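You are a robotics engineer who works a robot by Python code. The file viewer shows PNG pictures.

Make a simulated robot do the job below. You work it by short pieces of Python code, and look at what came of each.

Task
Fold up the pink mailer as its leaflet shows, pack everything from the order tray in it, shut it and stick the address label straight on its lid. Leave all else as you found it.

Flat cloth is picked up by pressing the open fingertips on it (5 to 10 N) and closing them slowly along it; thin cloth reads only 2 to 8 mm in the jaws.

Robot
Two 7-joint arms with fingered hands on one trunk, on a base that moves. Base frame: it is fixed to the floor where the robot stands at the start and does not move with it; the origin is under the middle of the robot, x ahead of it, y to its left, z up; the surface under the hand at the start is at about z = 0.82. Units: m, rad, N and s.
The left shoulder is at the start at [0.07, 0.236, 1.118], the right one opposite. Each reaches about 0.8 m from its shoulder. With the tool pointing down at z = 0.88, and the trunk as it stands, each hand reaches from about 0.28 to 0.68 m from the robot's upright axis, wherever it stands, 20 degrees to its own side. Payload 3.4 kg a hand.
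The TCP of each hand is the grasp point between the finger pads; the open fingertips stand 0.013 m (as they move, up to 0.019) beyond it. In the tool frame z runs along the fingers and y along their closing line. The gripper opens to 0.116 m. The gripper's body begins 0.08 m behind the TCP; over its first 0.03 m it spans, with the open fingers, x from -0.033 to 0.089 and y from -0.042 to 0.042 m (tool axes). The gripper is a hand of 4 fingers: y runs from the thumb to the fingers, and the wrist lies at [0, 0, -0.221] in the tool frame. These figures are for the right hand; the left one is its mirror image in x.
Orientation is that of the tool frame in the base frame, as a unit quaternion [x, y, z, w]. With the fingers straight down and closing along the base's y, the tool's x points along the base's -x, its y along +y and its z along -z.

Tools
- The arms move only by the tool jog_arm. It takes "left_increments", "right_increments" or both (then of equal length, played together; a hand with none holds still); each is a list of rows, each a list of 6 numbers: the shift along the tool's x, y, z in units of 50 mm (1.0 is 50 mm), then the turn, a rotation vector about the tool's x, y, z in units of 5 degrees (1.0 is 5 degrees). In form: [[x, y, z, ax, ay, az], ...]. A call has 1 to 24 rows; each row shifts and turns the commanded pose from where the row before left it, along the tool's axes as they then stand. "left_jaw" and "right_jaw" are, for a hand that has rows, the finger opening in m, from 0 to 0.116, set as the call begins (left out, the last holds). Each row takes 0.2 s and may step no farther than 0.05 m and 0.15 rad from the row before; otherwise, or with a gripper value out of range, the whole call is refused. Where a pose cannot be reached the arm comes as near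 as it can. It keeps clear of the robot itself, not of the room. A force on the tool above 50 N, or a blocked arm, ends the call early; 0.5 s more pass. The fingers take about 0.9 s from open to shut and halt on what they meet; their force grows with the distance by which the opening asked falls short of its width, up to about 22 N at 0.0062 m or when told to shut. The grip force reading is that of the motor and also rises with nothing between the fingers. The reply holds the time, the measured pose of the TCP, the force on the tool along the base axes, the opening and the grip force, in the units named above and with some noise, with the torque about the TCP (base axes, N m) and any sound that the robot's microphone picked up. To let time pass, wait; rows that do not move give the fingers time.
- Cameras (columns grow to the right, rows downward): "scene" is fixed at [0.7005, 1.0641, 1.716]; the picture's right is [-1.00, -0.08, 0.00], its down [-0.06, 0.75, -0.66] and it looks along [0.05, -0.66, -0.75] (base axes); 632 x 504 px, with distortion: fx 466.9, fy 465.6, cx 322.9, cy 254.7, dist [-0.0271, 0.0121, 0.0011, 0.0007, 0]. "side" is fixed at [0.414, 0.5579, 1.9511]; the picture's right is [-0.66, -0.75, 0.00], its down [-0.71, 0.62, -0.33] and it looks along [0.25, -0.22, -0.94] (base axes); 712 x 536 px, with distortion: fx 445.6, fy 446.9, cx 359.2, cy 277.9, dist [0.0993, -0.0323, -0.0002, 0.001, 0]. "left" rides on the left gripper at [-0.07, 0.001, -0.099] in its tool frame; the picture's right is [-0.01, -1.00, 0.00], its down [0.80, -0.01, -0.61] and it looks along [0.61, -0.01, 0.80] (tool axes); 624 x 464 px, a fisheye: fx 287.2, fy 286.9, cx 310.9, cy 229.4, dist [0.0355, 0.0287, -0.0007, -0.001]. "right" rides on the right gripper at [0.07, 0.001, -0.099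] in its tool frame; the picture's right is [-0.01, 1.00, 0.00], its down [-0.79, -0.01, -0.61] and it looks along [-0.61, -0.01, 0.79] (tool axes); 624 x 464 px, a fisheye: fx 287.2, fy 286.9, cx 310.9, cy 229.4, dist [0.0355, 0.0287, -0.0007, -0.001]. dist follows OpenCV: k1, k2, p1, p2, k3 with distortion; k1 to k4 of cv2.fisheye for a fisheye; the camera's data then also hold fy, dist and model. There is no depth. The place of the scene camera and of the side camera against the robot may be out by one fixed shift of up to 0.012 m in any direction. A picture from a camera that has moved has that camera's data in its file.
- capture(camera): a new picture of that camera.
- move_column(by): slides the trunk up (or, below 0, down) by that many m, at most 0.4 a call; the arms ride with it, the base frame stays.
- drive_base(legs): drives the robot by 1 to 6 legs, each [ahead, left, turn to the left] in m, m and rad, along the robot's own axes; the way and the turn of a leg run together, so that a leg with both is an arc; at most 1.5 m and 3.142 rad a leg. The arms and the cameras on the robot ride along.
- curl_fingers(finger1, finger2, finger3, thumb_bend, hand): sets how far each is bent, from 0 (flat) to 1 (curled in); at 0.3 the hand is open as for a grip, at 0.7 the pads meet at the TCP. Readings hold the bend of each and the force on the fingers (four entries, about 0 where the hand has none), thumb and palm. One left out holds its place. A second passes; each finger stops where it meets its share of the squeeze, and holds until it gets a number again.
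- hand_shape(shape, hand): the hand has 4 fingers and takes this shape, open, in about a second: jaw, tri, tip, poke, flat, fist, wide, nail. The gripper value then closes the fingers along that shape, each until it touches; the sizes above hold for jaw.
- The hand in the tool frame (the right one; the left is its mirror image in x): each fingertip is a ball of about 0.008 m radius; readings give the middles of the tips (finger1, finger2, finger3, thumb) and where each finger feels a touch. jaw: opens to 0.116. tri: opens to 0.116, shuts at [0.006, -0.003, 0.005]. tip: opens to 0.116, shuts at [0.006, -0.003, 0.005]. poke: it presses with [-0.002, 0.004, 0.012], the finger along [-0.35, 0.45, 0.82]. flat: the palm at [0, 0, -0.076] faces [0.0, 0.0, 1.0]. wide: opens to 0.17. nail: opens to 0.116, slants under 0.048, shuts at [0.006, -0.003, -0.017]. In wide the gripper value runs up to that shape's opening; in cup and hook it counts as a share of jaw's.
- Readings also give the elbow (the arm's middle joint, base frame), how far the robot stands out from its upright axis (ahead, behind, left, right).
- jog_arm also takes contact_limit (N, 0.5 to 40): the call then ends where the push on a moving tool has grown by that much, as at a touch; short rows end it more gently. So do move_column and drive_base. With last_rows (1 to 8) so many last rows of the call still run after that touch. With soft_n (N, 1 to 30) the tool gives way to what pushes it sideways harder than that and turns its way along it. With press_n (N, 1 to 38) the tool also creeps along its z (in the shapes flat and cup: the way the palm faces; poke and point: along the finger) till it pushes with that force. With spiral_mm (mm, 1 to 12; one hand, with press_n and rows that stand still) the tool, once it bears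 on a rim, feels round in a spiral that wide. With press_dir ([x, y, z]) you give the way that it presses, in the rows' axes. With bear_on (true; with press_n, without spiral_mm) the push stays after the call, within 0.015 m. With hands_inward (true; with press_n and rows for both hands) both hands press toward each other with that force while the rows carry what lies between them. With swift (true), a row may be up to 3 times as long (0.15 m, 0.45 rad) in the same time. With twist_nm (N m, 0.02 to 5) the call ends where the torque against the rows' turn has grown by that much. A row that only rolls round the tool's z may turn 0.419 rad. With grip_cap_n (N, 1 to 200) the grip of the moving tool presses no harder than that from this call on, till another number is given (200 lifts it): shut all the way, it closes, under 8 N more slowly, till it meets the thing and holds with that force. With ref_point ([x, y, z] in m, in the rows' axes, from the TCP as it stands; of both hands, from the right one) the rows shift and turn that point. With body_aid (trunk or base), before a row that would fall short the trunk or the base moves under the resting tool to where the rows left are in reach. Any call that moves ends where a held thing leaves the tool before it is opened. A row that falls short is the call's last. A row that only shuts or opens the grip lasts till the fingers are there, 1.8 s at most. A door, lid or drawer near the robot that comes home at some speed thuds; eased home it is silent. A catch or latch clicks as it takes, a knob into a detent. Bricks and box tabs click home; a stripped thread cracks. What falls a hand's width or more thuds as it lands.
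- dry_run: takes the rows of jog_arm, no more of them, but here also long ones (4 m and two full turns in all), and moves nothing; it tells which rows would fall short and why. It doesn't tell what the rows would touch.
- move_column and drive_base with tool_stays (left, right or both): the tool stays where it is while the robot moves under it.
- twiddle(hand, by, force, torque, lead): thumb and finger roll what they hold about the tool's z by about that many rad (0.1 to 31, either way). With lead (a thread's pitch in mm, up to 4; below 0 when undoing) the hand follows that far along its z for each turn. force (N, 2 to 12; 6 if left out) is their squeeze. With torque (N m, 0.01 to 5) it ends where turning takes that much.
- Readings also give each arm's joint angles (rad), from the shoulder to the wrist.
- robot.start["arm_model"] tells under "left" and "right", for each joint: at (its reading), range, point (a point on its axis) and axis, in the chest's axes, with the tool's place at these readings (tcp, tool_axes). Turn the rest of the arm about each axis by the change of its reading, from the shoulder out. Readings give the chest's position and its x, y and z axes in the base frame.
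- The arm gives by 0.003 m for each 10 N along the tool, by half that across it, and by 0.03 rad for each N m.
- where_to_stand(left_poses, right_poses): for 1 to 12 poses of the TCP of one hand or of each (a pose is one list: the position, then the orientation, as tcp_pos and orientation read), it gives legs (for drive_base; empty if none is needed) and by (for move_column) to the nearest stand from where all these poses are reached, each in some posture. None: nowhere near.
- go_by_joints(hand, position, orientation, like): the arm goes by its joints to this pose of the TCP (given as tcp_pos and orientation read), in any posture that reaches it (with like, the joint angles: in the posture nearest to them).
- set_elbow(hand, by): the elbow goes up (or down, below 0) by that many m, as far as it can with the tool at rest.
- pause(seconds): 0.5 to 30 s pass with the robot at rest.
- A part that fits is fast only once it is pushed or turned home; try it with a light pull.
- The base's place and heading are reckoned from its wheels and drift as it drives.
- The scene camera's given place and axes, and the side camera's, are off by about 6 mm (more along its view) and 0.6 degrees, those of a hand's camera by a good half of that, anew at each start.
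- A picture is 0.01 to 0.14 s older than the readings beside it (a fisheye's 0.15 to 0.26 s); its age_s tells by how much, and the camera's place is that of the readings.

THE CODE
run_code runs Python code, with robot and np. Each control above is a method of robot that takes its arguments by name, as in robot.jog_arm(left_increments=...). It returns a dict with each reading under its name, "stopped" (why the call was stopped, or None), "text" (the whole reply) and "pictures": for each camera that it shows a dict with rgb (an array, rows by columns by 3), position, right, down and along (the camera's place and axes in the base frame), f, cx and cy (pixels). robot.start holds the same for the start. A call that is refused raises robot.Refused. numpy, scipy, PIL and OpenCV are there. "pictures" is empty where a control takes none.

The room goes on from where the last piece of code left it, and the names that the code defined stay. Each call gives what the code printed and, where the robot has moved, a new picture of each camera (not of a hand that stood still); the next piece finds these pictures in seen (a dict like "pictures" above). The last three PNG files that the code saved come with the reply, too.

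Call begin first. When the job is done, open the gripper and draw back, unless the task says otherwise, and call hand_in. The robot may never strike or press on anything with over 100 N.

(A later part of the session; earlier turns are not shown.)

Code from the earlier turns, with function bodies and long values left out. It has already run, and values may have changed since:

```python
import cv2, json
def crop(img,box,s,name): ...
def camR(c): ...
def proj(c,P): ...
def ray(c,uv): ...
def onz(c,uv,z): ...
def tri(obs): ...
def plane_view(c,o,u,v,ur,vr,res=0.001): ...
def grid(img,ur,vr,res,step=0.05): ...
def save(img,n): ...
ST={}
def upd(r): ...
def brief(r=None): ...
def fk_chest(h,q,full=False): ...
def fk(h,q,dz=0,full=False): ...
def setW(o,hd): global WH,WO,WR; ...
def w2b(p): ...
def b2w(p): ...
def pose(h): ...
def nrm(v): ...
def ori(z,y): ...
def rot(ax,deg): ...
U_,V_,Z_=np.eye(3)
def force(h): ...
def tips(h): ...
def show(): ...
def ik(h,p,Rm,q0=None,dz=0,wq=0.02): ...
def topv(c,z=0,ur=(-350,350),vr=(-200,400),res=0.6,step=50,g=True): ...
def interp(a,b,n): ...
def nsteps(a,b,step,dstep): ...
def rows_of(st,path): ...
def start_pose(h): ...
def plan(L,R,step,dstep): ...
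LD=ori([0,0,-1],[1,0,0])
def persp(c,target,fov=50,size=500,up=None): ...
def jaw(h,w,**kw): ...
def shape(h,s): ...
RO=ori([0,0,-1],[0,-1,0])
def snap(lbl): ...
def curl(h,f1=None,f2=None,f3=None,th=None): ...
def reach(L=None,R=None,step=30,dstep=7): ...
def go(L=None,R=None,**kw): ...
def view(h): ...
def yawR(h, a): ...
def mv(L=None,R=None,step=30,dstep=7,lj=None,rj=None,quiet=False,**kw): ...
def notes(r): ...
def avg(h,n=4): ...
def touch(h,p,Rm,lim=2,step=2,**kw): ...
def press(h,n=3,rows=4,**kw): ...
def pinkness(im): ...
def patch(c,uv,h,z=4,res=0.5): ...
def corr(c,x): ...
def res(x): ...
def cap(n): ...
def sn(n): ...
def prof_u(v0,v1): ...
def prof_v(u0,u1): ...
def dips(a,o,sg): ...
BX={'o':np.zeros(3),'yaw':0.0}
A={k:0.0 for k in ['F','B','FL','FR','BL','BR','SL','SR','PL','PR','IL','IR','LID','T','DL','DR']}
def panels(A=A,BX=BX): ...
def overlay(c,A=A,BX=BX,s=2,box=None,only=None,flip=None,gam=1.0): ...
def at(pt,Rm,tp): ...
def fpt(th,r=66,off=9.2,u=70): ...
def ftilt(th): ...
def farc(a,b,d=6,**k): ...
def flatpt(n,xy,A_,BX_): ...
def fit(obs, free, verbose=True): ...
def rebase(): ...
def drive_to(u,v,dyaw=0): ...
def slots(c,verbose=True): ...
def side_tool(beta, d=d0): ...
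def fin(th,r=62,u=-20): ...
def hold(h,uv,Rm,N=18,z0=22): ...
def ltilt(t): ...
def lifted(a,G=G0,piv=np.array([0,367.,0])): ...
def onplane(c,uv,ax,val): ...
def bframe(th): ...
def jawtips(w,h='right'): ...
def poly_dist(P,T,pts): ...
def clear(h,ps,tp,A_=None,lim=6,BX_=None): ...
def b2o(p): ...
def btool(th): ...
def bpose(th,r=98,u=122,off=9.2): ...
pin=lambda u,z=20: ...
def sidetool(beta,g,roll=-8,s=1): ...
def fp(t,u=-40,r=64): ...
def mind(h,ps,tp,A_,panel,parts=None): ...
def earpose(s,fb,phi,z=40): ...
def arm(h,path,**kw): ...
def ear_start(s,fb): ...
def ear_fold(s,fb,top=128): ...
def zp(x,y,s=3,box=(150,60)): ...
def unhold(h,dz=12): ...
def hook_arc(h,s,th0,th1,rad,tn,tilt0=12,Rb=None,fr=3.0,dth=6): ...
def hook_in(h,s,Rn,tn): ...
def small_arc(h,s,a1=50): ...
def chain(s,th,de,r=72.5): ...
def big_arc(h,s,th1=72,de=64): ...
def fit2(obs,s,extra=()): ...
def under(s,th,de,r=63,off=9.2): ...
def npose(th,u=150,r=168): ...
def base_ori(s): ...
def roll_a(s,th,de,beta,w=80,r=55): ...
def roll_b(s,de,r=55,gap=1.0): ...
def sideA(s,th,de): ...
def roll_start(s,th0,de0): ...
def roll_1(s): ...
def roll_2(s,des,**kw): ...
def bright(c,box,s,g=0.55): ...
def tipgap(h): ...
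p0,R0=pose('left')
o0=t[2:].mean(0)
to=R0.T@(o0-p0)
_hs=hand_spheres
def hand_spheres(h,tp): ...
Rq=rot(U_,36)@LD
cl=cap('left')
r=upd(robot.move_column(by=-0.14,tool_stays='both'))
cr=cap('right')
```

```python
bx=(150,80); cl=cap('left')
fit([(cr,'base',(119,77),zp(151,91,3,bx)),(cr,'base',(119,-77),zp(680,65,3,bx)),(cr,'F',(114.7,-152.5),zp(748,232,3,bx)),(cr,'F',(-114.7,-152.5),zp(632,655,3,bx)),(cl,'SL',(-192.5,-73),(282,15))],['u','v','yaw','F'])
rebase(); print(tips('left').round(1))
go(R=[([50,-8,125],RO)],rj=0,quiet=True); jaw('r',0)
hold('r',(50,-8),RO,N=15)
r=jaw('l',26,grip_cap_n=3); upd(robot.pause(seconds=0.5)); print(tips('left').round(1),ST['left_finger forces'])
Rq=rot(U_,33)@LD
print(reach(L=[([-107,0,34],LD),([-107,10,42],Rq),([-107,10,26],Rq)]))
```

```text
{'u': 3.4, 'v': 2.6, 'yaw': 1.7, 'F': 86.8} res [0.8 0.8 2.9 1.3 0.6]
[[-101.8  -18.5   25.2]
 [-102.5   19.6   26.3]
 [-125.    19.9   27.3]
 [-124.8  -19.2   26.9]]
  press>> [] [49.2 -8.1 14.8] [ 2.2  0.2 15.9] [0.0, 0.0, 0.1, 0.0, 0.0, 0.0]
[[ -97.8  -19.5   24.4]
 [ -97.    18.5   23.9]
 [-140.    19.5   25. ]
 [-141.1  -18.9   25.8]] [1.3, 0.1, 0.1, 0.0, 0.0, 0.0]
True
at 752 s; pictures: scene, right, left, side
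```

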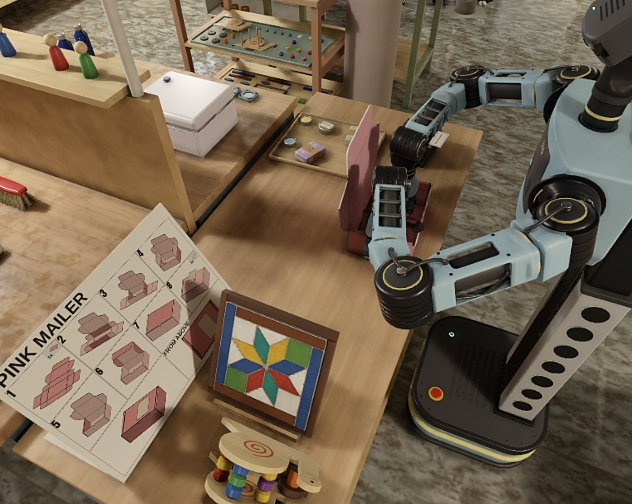

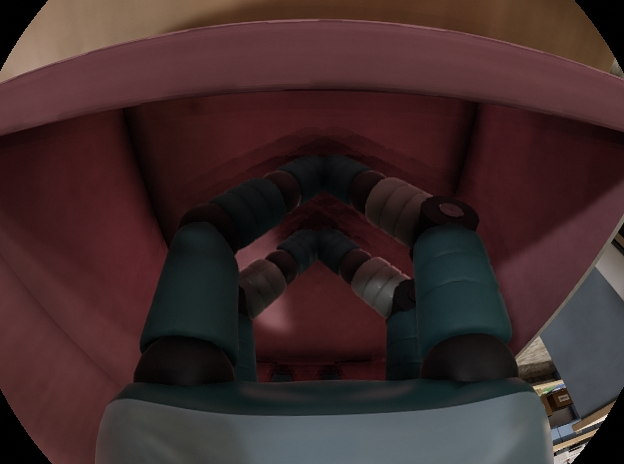

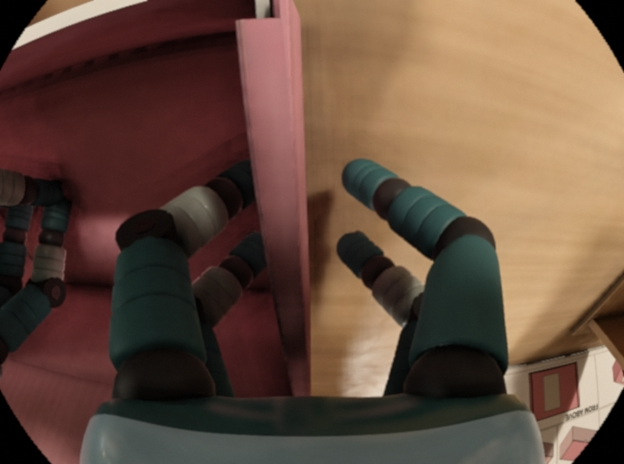

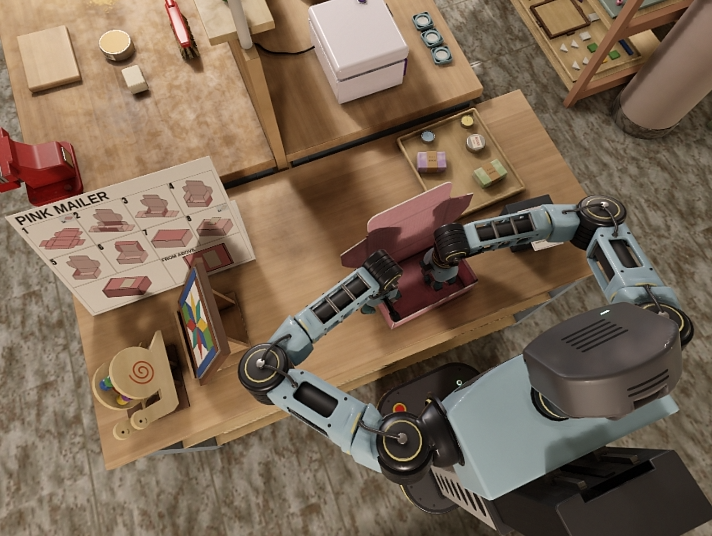

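```python
import inspect
show()
print(A,BX)
```

```text
t 752.0 stopped None chestz 1.1585
  l p [-119.6    0.    29.5] z [-0.01  0.   -1.  ] y [ 1.   -0.02 -0.01] F [ 3.  -0.4 -0.6] w 26.6 jaw ff [1.3, 0.1, 0.1, 0.0, 0.0, 0.0] q [ 1.3   0.76 -1.56  2.05 -1.83  1.51  2.9 ]
  r p [49.2 -8.1 14.8] z [ 0.  0. -1.] y [ 0. -1. -0.] F [ 0.5  0.8 14.4] w 0.0 jaw ff [0.0, 0.1, 0.0, 0.1, 0.0, 0.0] q [ 1.19  0.48 -1.49  1.87 -1.92  1.58  1.32]
{'F': np.float64(86.77451366993022), 'B': np.float64(84.37679716520483), 'FL': 90, 'FR': 90, 'BL': 90, 'BR': 90, 'SL': 90, 'SR': 90, 'PL': 90.0, 'PR': 90, 'IL': 90.0, 'IR': 90, 'LID': 3, 'T': 0.0, 'DL': 0.0, 'DR': 0.0} {'o': array([0., 0., 0.]), 'yaw': 0.0}
at 752 s; pictures: none, as the robot has not moved
```

```python
cs=cap('scene'); cd=cap('side'); cl=cap('left'); cr=cap('right')
save(np.hstack([persp(cs,[-60,0,40],22,600),persp(cd,[-60,0,40],22,600)]),'a.png')
save(cv2.resize(cl['rgb'][::-1,::-1],None,fx=1.6,fy=1.6),'b.png')
save(cv2.resize(cr['rgb'],None,fx=1.6,fy=1.6),'c.png')
```

```text
at 752 s; pictures: a.png, b.png, c.png
```

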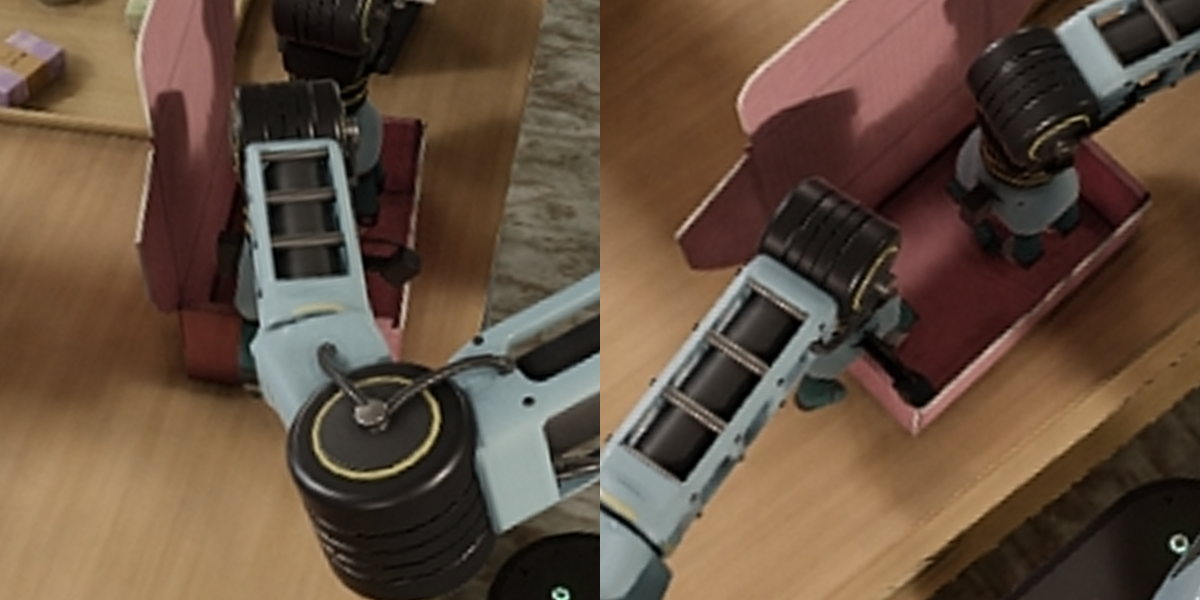

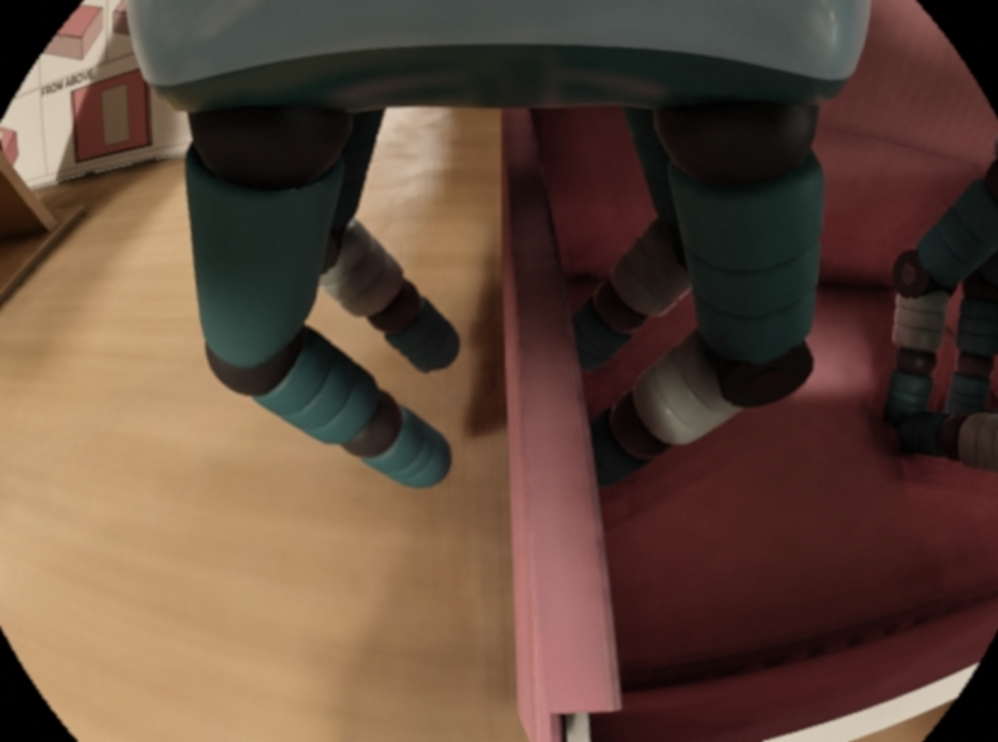

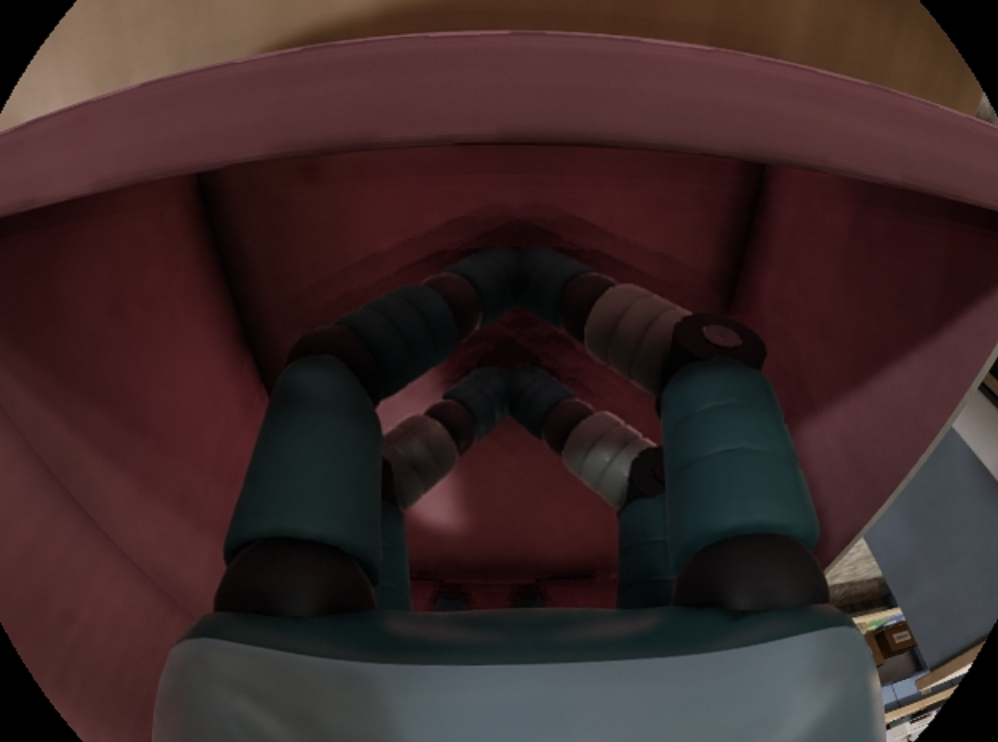

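```python
save(bright(cr,(240,330,410,400),7),'a.png')
for z in [0,2.2,6]:
    print(z,[onz(cr,px,z).round(1) for px in [(285,362),(330,361),(310,363)]])
print(tips('left').round(1))
```

```text
0 [array([[ 1.2,  1.9, -0. ]]), array([[0.9, 1.9, 0. ]]), array([[1. , 1.9, 0. ]])]
2.2 [array([[-0.3, -2.3,  2.2]]), array([[ 0.1, -2.4,  2.2]]), array([[-0.1, -2.4,  2.2]])]
6 [array([[-2.9, -9.6,  6. ]]), array([[-1.2, -9.9,  6. ]]), array([[-2. , -9.9,  6. ]])]
[[ -97.8  -19.5   24.4]
 [ -97.    18.5   23.9]
 [-140.    19.5   25. ]
 [-141.1  -18.9   25.8]]
at 752 s; pictures: a.png
```

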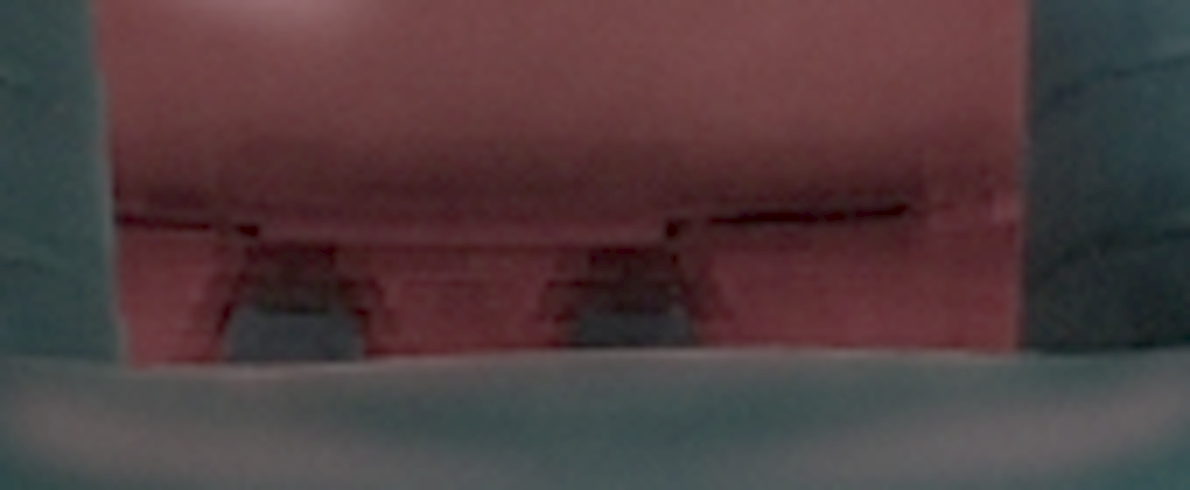

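```python
Rq=rot(U_,33)@LD
go(L=[([-116,0,34],LD),([-116,10,42],Rq)],step=8,dstep=5,contact_limit=8)
print(tips('left').round(1))
cl=cap('left'); cr=cap('right')
save(cv2.resize(cl['rgb'][::-1,::-1],None,fx=1.6,fy=1.6),'b.png')
save(bright(cr,(240,330,410,400),7),'a.png')
```

```text
l p [-115.4   11.4   42.2] err [0.6 1.4 0.2] 0.2deg F [ 0.9 -0.5  0. ] w 27.3 ff [0.8, 0.0, 0.1, 0.0, 0.1, 0.0] q [ 0.81  0.79 -1.3   2.38 -2.72  1.69  3.02]
[[ -92.8   -2.2   28.6]
 [ -94.8   30.    49.2]
 [-136.2   29.9   48.6]
 [-136.5   -2.8   28.4]]
at 755 s; pictures: scene, left, side, b.png, a.png
```

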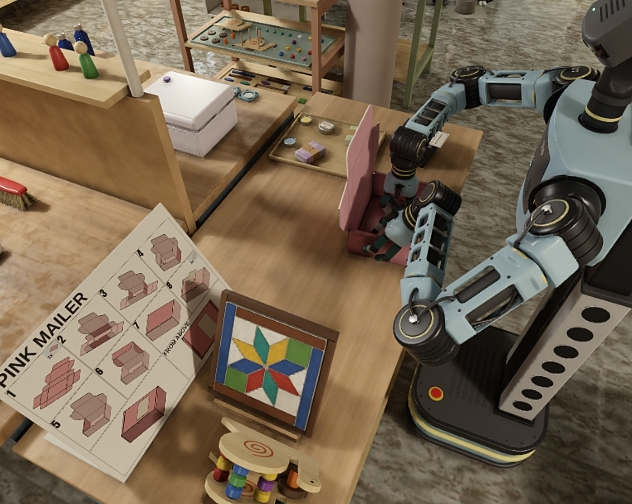

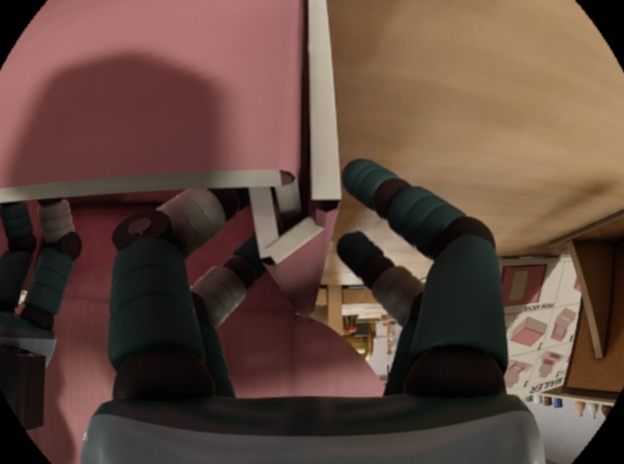

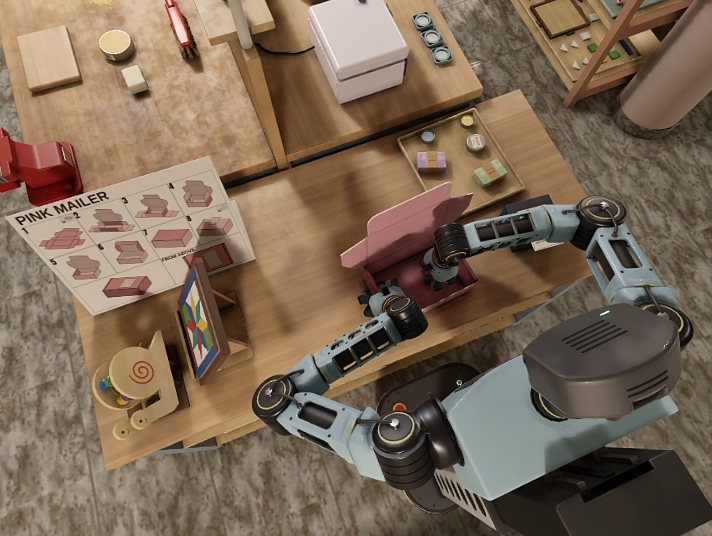

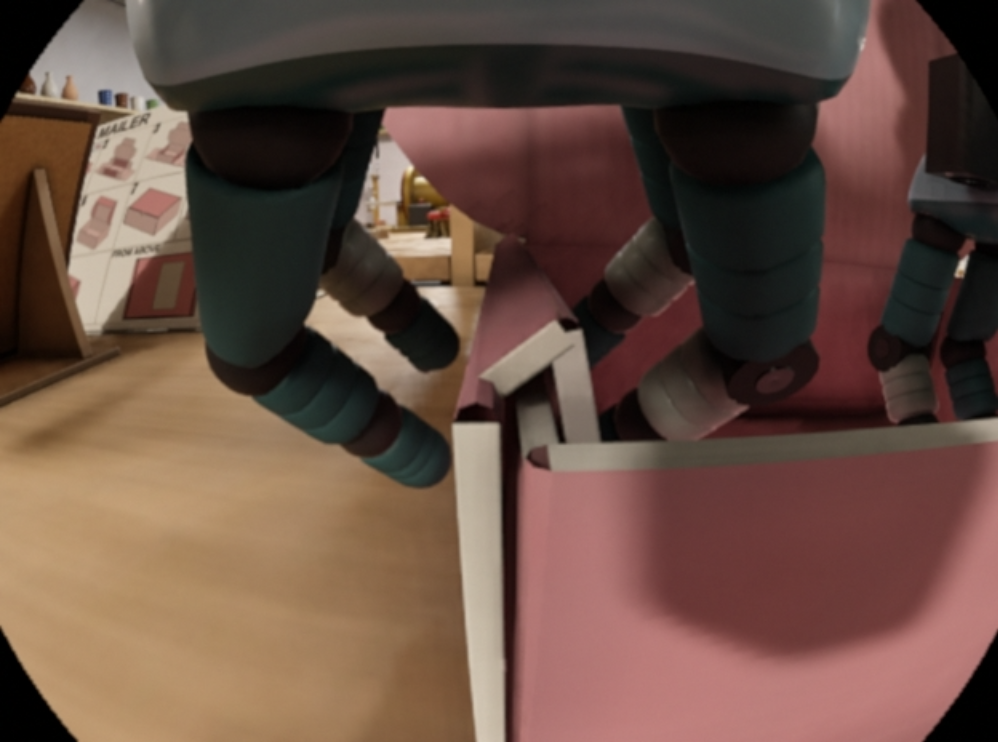

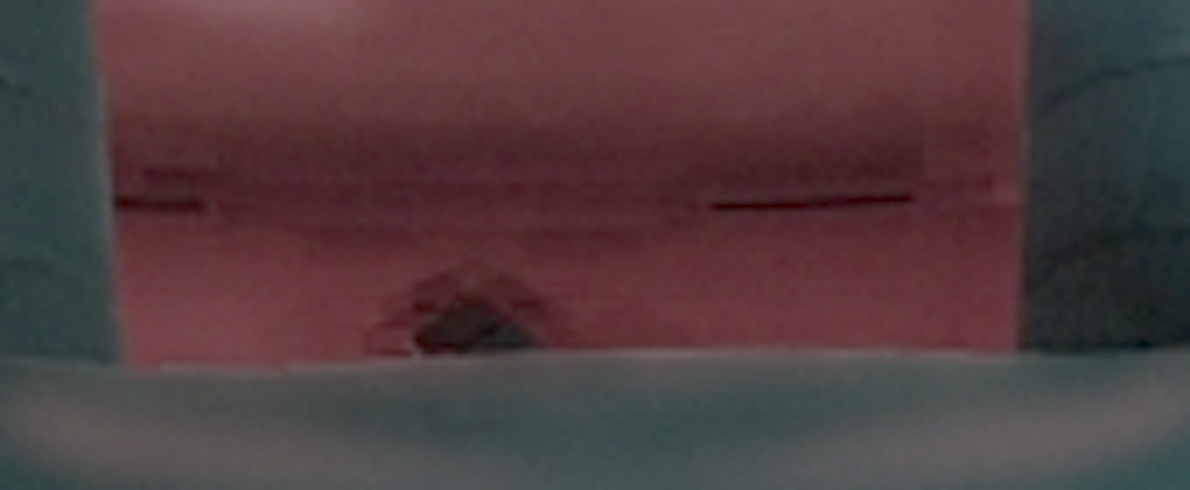

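```python
r=mv(L=[([-114.5,10,41],Rq)],step=2,lj=0,grip_cap_n=3)
r=jaw('l',0); print(notes(r),ST['left_grip_width'],ST['left_finger forces'])
r=mv(L=[([-114.5,10,27],Rq)],step=1.5,contact_limit=14)
print(tips('left').round(1))
cl=cap('left'); cr=cap('right')
save(cv2.resize(cl['rgb'][::-1,::-1],None,fx=1.6,fy=1.6),'b.png')
save(bright(cr,(240,330,410,400),7),'a.png')
```

```text
l p [-117.1    9.1   40. ] err [-2.6 -0.9 -1. ] 0.2deg F [-2.  -0.1  0.9] w 10.4 ff [0.5, 0.5, 1.1, 0.0, 1.7, 0.0] q [ 0.77  0.78 -1.28  2.38 -2.75  1.69  3.01]
[] 0.0094 [0.3, 1.6, 2.5, 0.0, 2.2, 0.0]
  l p [-114.7    8.8   28.3] err [-0.2 -1.2  1.3] 0.6deg F [-8.6  0.2  7.5] w 9.5 ff [0.1, 1.1, 4.6, 0.1, 4.8, 0.0] q [ 0.75  0.78 -1.31  2.36 -2.8   1.67  3.02]
[[ -97.    -4.3   14.8]
 [ -99.8   26.3   35.8]
 [-124.8   27.4   34.6]
 [-124.5   -3.2   14.2]]
at 759 s; pictures: scene, left, side, b.png, a.png
```

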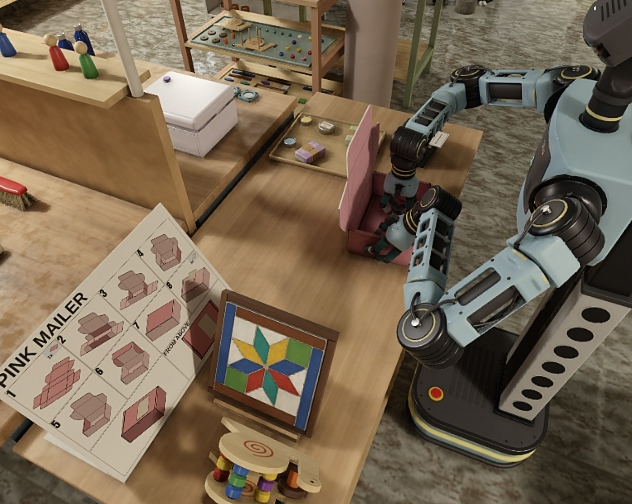

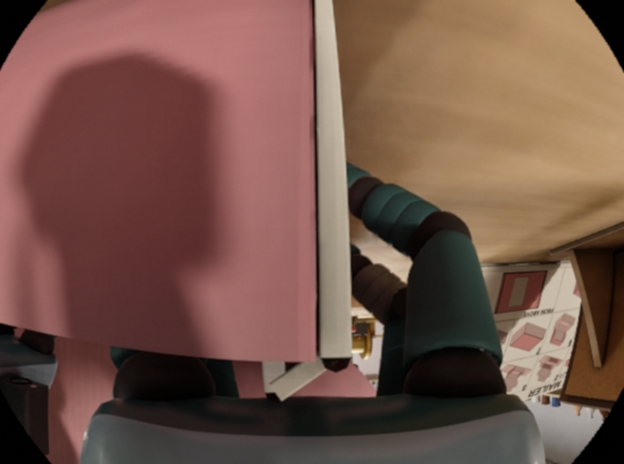

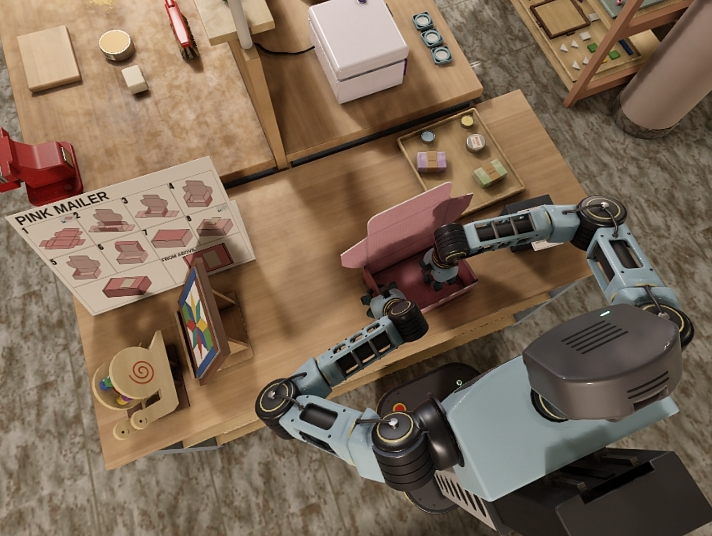

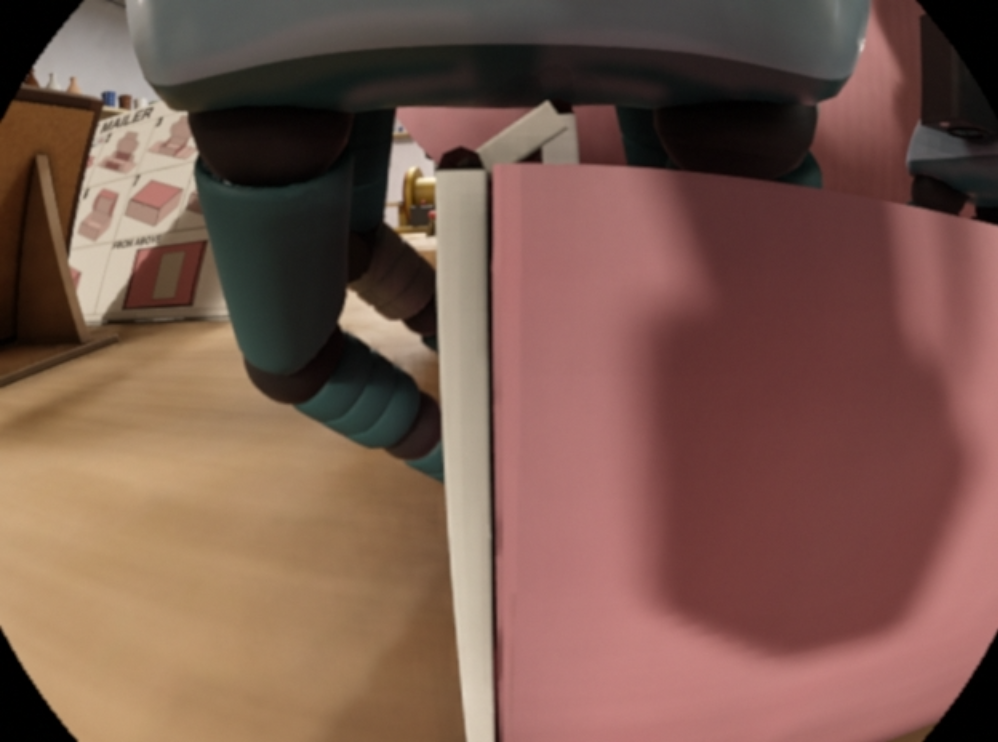

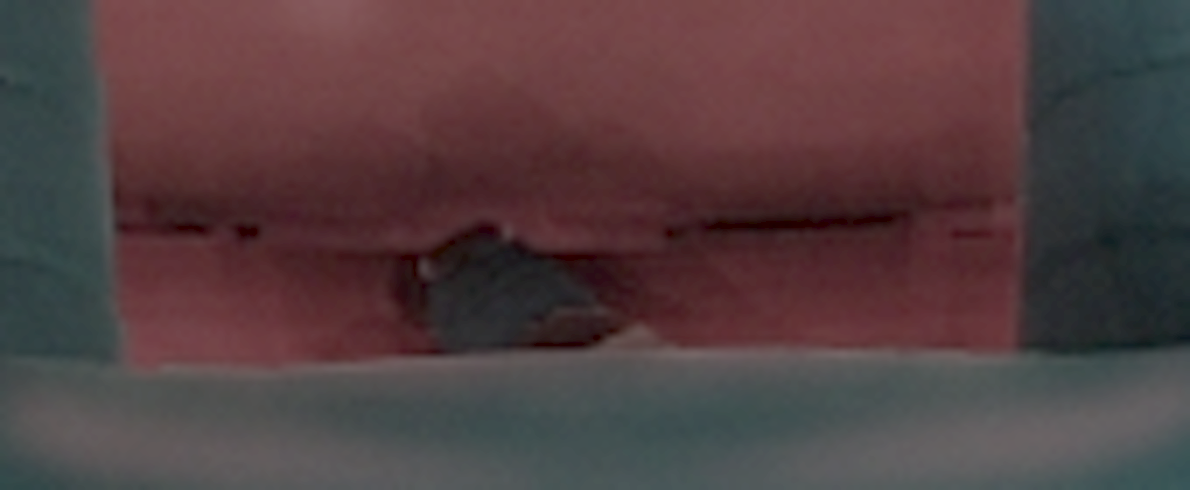

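```python
Rq2=rot(U_,39)@LD
tp=[-19,0,5]
p,Rm=pose('left'); print((p+Rm@np.array(tp)).round(1))
P2=at([-117.5,-1,14],Rq2,tp)
r=go(L=[P2],step=1.5,dstep=0.6,contact_limit=14)
print(tips('left').round(1))
cl=cap('left'); cr=cap('right')
save(cv2.resize(cl['rgb'][::-1,::-1],None,fx=1.6,fy=1.6),'b.png')
save(bright(cr,(240,330,410,400),7),'a.png')
```

```text
[-114.6   -4.3   13.6]
DRY: left hand would fall short: row 1 (row 1: joint 5, 7 at its end (1 is at the shoulder); short by 0.001 m and 0.052 rad; another posture of the arm reaches the last pose; with body_aid the robot looks for a place from which the rows are in reach)
left fingertips at the last pose, as now bent (base frame): [[0.608, 0.278, 0.836], [0.638, 0.273, 0.859], [0.645, 0.298, 0.859], [0.617, 0.305, 0.835]]
Traceback (most recent call last):
  File "code90", line 5, in <module>
    r=go(L=[P2],step=1.5,dstep=0.6,contact_limit=14)
  File "code13", line 10, in go
    if not reach(L,R): raise RuntimeError('not in reach')
                       ^^^^^^^^^^^^^^^^^^^^^^^^^^^^^^^^^^
RuntimeError: not in reach
at 759 s; pictures: scene, side
```

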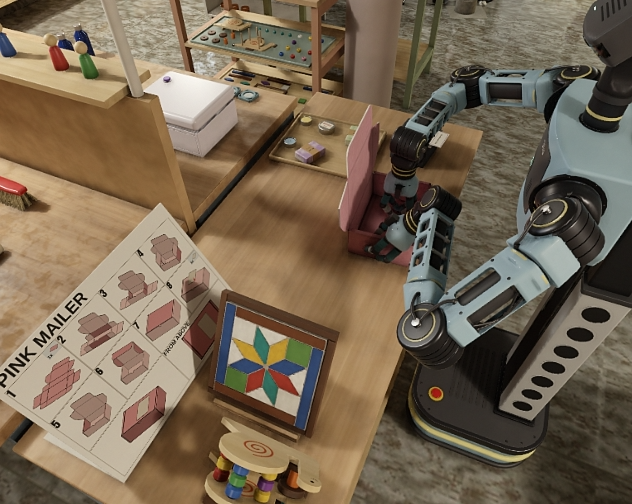

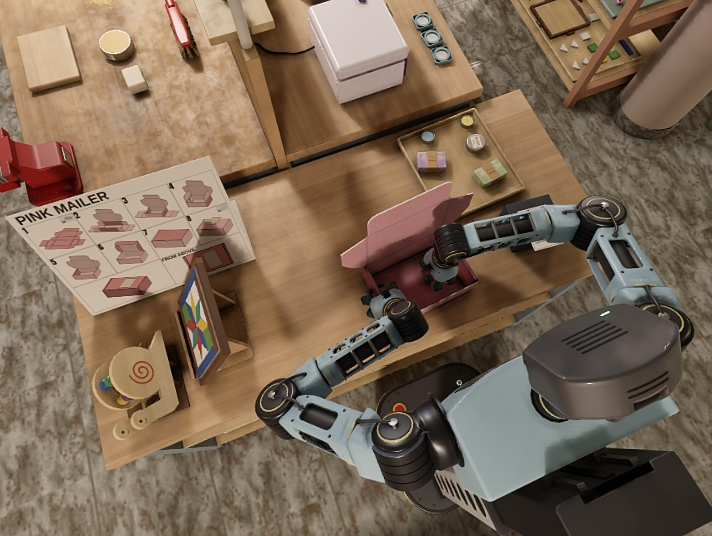

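```python
print([ (j['range']) for j in robot.start['arm_model']['left']['joints']] if 'joints' in robot.start['arm_model']['left'] else robot.start['arm_model']['left'])
q0=np.array(ST['left_joint angles'])
for dz in [-0.06,0,0.05,0.1,0.15]:
    for ang in [39,43]:
        P2=at([-117.5,2,14],rot(U_,ang)@LD,tp)
        print(dz,ang,ik('left',P2[0],P2[1],q0,dz))
```

```text
{'at': [1.70955, 1.10724, -1.24058, 1.69087, -1.44583, 2.01097, -0.94876], 'range': [[-1.15192, 2.96706], [-0.40143, 2.56563], [-2.56563, 2.56563], [0.03491, 2.51327], [-2.86234, 2.86234], [-2.00713, 2.00713], [-3.00197, 3.00197]], 'point': [[0.0667, 0.1686, 0.0004], [0.0667, 0.2355, 0.0004], [0.103, 0.3088, 0.0056], [0.2104, 0.4679, 0.0305], [0.297, 0.4407, 0.0755], [0.4482, 0.3319, 0.1641], [0.4485, 0.3319, 0.1091]], 'axis': [[0.0, -1.0, -0.0006], [-0.1412, -0.0006, 0.99], [-0.4427, -0.8944, -0.0637], [0.4208, -0.1445, -0.8956], [-0.733, 0.5274, -0.4295], [0.5827, 0.8127, 0.0035], [-0.005, -0.0007, 1.0]], 'slides': [False, False, False, False, False, False, False], 'tcp': [0.4494, 0.332, -0.0573], 'tool_axes': [[-1.0, 0.0, -0.005], [0.0, 1.0, 0.0007], [0.005, 0.0007, -1.0]]}
-0.06 39 (array([ 0.7963,  0.7676, -1.2108,  2.4652, -2.7814,  1.7895,  2.982 ]), np.float64(0.003619730984926618), np.float64(0.0038830832101592896))
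-0.06 43 (array([ 0.7883,  0.7811, -1.2357,  2.4858, -2.8423,  1.7763,  2.982 ]), np.float64(0.7225903866132876), np.float64(1.794846770270753))
0 39 (array([ 0.7311,  0.7979, -1.2966,  2.3609, -2.8423,  1.627 ,  2.982 ]), np.float64(1.3078659858944253), np.float64(3.533829857063928))
0 43 (array([ 0.7549,  0.8156, -1.3223,  2.3727, -2.8423,  1.6078,  2.982 ]), np.float64(2.644294568438331), np.float64(7.123149457431511))
0.05 39 (array([ 0.7145,  0.7988, -1.3682,  2.2435, -2.8423,  1.4937,  2.982 ]), np.float64(2.523643372148904), np.float64(7.315088324327894))
0.05 43 (array([ 0.7366,  0.8126, -1.3923,  2.2539, -2.8423,  1.4781,  2.982 ]), np.float64(3.7998053037803246), np.float64(10.985139225816411))
0.1 39 (array([ 0.7007,  0.7746, -1.434 ,  2.1057, -2.8423,  1.3672,  2.982 ]), np.float64(3.4014227036833553), np.float64(10.574429993477997))
0.1 43 (array([ 0.7202,  0.7854, -1.4559,  2.115 , -2.8423,  1.3542,  2.982 ]), np.float64(4.613322347499086), np.float64(14.309222948143564))
0.15 39 (array([ 0.6852,  0.7286, -1.4916,  1.9478, -2.8423,  1.2437,  2.982 ]), np.float64(4.002620875953198), np.float64(13.314433688600223))
0.15 43 (array([ 0.7018,  0.7374, -1.5111,  1.9564, -2.8423,  1.2328,  2.982 ]), np.float64(5.151144339459169), np.float64(17.10170117899623))
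at 759 s; pictures: none, as the robot has not moved
```

```python
print([k for k in ST if k.startswith('left')]); print(ST.get('left_finger bends'))
r=mv(L=[([-116,9,34],Rq)],step=2)
r=curl('l',0.2,None,None,0.2); print(notes(r),r['stopped']); print(tips('left').round(1),ST['left_finger forces'],force('left'))
print({k:ST[k] for k in ST if k.startswith('left') and 'bend' in k})
```

```text
['left_tcp_pos', 'left_orientation', 'left_ft_force', 'left_moment', 'left_grip_width', 'left_grip_force', 'left_shape', 'left_bend', 'left_finger forces', 'left_fingertips', 'left_joint angles', 'left_elbow', "left joints allow a turn about the tool's z of", 'left_mean force', 'left_still pressing with', 'left_touch']
None
  l p [-113.8    9.2   30.5] err [ 2.2  0.2 -3.5] 0.3deg F [-4.6 -0.  -0.6] w 9.2 ff [0.0, 1.1, 3.1, 0.0, 2.7, 0.0] q [ 0.76  0.78 -1.3   2.37 -2.77  1.67  3.  ]
[] None
[[ -87.    -2.7   14.8]
 [ -97.5   27.2   37.6]
 [-125.2   28.7   36.1]
 [-135.7   -1.7   13.2]] [0.0, 0.9, 2.0, 0.0, 0.0, 0.0] [-2.086  0.093 -1.   ]
{'left_bend': [0.57, 0.64, 0.67, 0.64]}
at 762 s; pictures: scene, left, side
```

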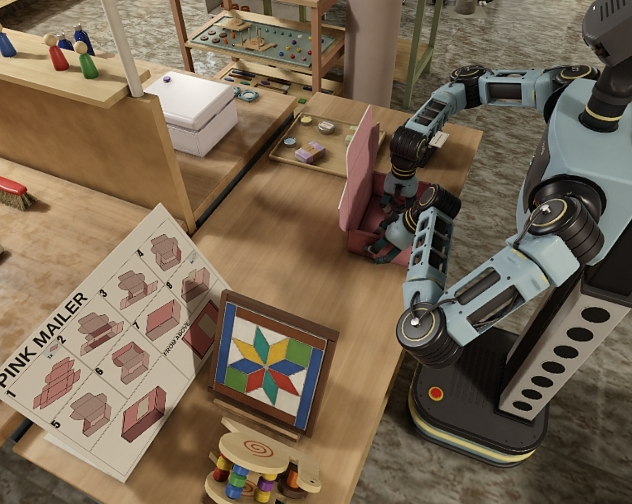

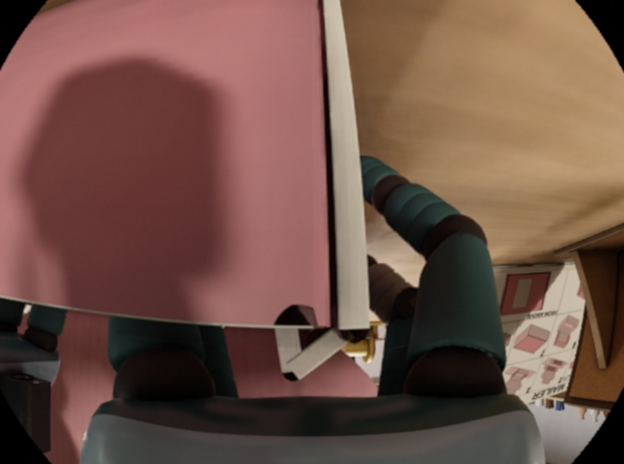

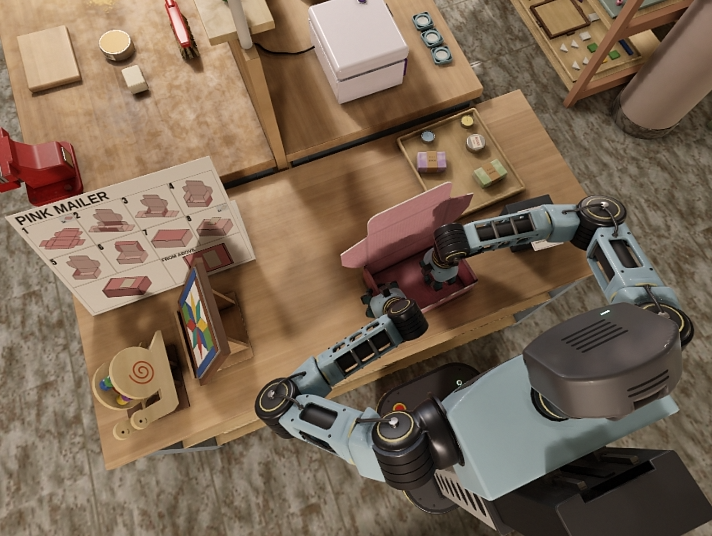

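```python
r=mv(L=[([-116,9,35],Rq)],step=2,grip_cap_n=10); print(ST['left_bend'],tips('left').round(1))
r=curl('l',0.2,None,None,0.2); print(notes(r),r['stopped']); print(tips('left').round(1),ST['left_finger forces'],force('left'),ST['left_bend'])
```

```text
l p [-116.5    8.    36.4] err [-0.5 -1.   1.4] 0.3deg F [ 1.4 -0.5  1.3] w 87.9 ff [0.0, 1.8, 0.6, 0.0, 0.1, 0.1] q [ 0.76  0.78 -1.28  2.38 -2.77  1.68  3.01]
[0.45, 0.63, 0.68, 0.33] [[ -71.3   -4.2   20. ]
 [ -98.9   26.8   42.6]
 [-127.3   26.3   42.7]
 [-174.6   -4.7   20.6]]
[] None
[[ -56.4   -5.5   22.7]
 [ -99.    26.8   42.6]
 [-127.4   26.2   42.7]
 [-191.3   -6.9   25.2]] [0.1, 1.6, 0.5, 0.0, 0.0, 0.1] [ 1.5759  0.2941 -0.5   ] [0.35, 0.63, 0.68, 0.13]
at 764 s; pictures: scene, left, side
```

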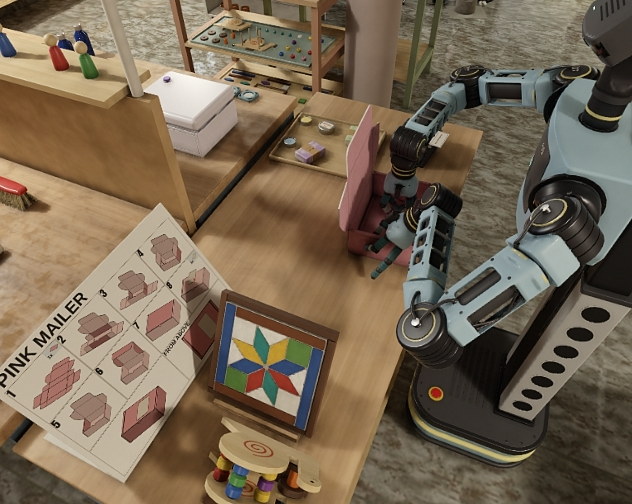

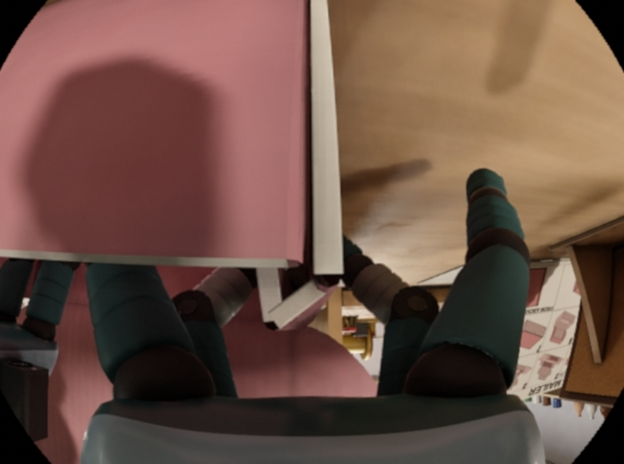

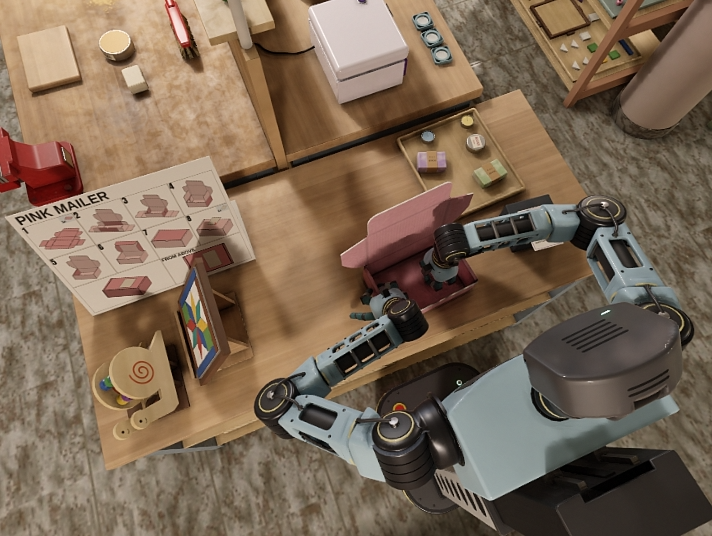

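```python
for i in range(3):
    r=curl('l',0.03,None,None,0.03); print(notes(r),r['stopped']); print(tips('left').round(1),ST['left_finger forces'],force('left'),ST['left_bend'])
    if ST['left_bend'][0]<0.1: break
```

```text
[] None
[[ -43.8   -9.1   26.7]
 [ -99.    26.8   42.6]
 [-127.    27.2   42.3]
 [-206.4  -13.6   33.6]] [0.0, 1.7, 0.6, 0.0, 0.0, 0.1] [ 0.7269  0.3895 -0.1   ] [0.23, 0.63, 0.68, 0.09]
[] None
[[ -40.3   -8.9   28.1]
 [ -99.2   26.9   42.6]
 [-127.2   27.2   42.3]
 [-206.6  -13.5   33.6]] [0.0, 1.8, 0.8, 0.1, 0.1, 0.0] [ 1.0178  0.4628 -0.9   ] [0.19, 0.63, 0.69, 0.08]
[] None
[[ -37.7   -9.5   28.6]
 [ -99.2   26.9   42.6]
 [-127.2   27.2   42.3]
 [-206.6  -13.5   33.6]] [0.0, 1.7, 0.8, 0.1, 0.0, 0.0] [ 0.1687  0.5582 -1.3   ] [0.16, 0.63, 0.69, 0.08]
at 767 s; pictures: scene, left, side
```

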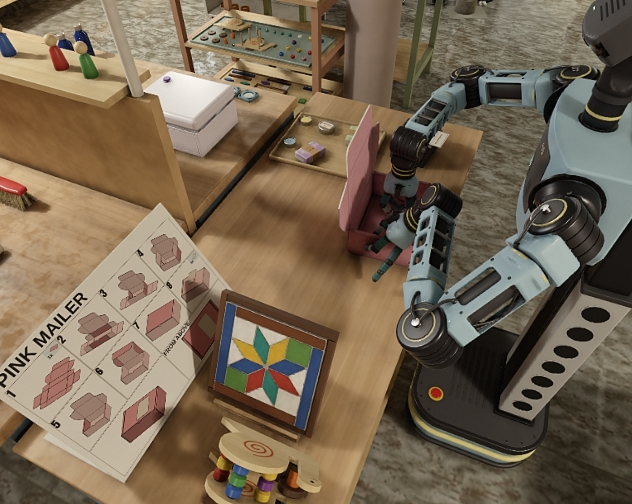

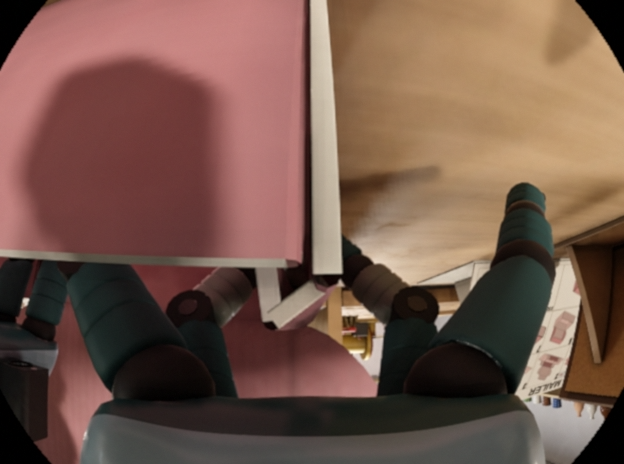

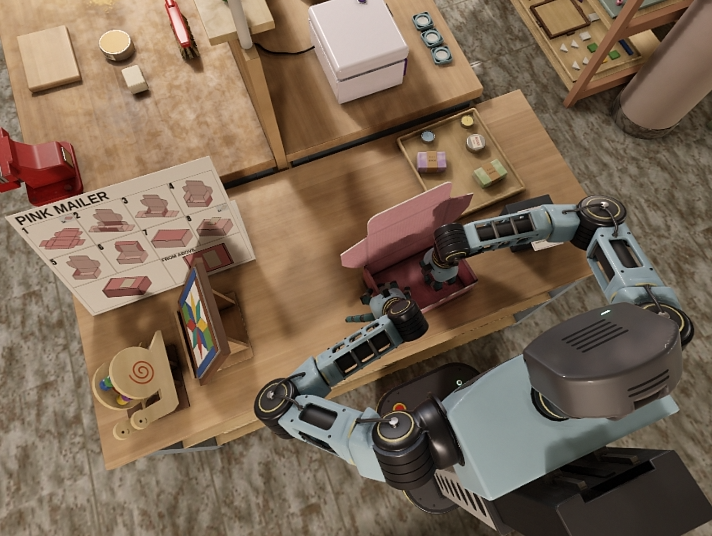

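```python
r=curl('l',None,0.70,0.70,None); print(notes(r),r['stopped']); print(tips('left').round(1),ST['left_finger forces'],force('left'),ST['left_bend'])
r=mv(L=[([-116.5,12,26],Rq)],step=2,contact_limit=16)
print(tips('left').round(1))
r=mv(L=[([-116.5,12,20],Rq)],step=1,contact_limit=16)
print(tips('left').round(1))
cl=cap('left'); cr=cap('right')
save(cv2.resize(cl['rgb'][::-1,::-1],None,fx=1.6,fy=1.6),'b.png')
save(bright(cr,(240,330,410,400),7),'a.png')
```

```text
[] None
[[ -34.   -10.    31.6]
 [ -98.5   28.2   42.6]
 [-125.6   27.1   44.5]
 [-206.4  -12.8   35.2]] [0.1, 1.7, 2.1, 0.0, 0.0, 0.0] [-0.3871 -0.5101  0.3   ] [0.12, 0.63, 0.69, 0.08]
  l p [-115.5   13.2   27.8] err [1.  1.2 1.8] 0.3deg F [-1.7 -0.9  2.7] w 161.9 ff [0.0, 1.3, 3.2, 0.0, 0.1, 0.0] q [ 0.74  0.78 -1.3   2.36 -2.79  1.65  3.01]
[[ -28.6   -7.3   24.3]
 [ -99.9   32.6   32.6]
 [-123.8   31.3   34.6]
 [-205.3   -8.4   25.2]]
  l p [-115.9   10.4   21.8] err [ 0.6 -1.6  1.8] 0.6deg F [-1.9  1.3  7.6] w 161.9 ff [0.0, 1.1, 2.6, 0.0, 0.1, 4.8] q [ 0.73  0.79 -1.3   2.35 -2.79  1.64  3.01]
[[ -28.9   -9.6   18.8]
 [-100.4   29.9   26.4]
 [-124.3   29.    28.7]
 [-205.6  -11.7   19.1]]
at 772 s; pictures: scene, left, side, b.png, a.png
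```

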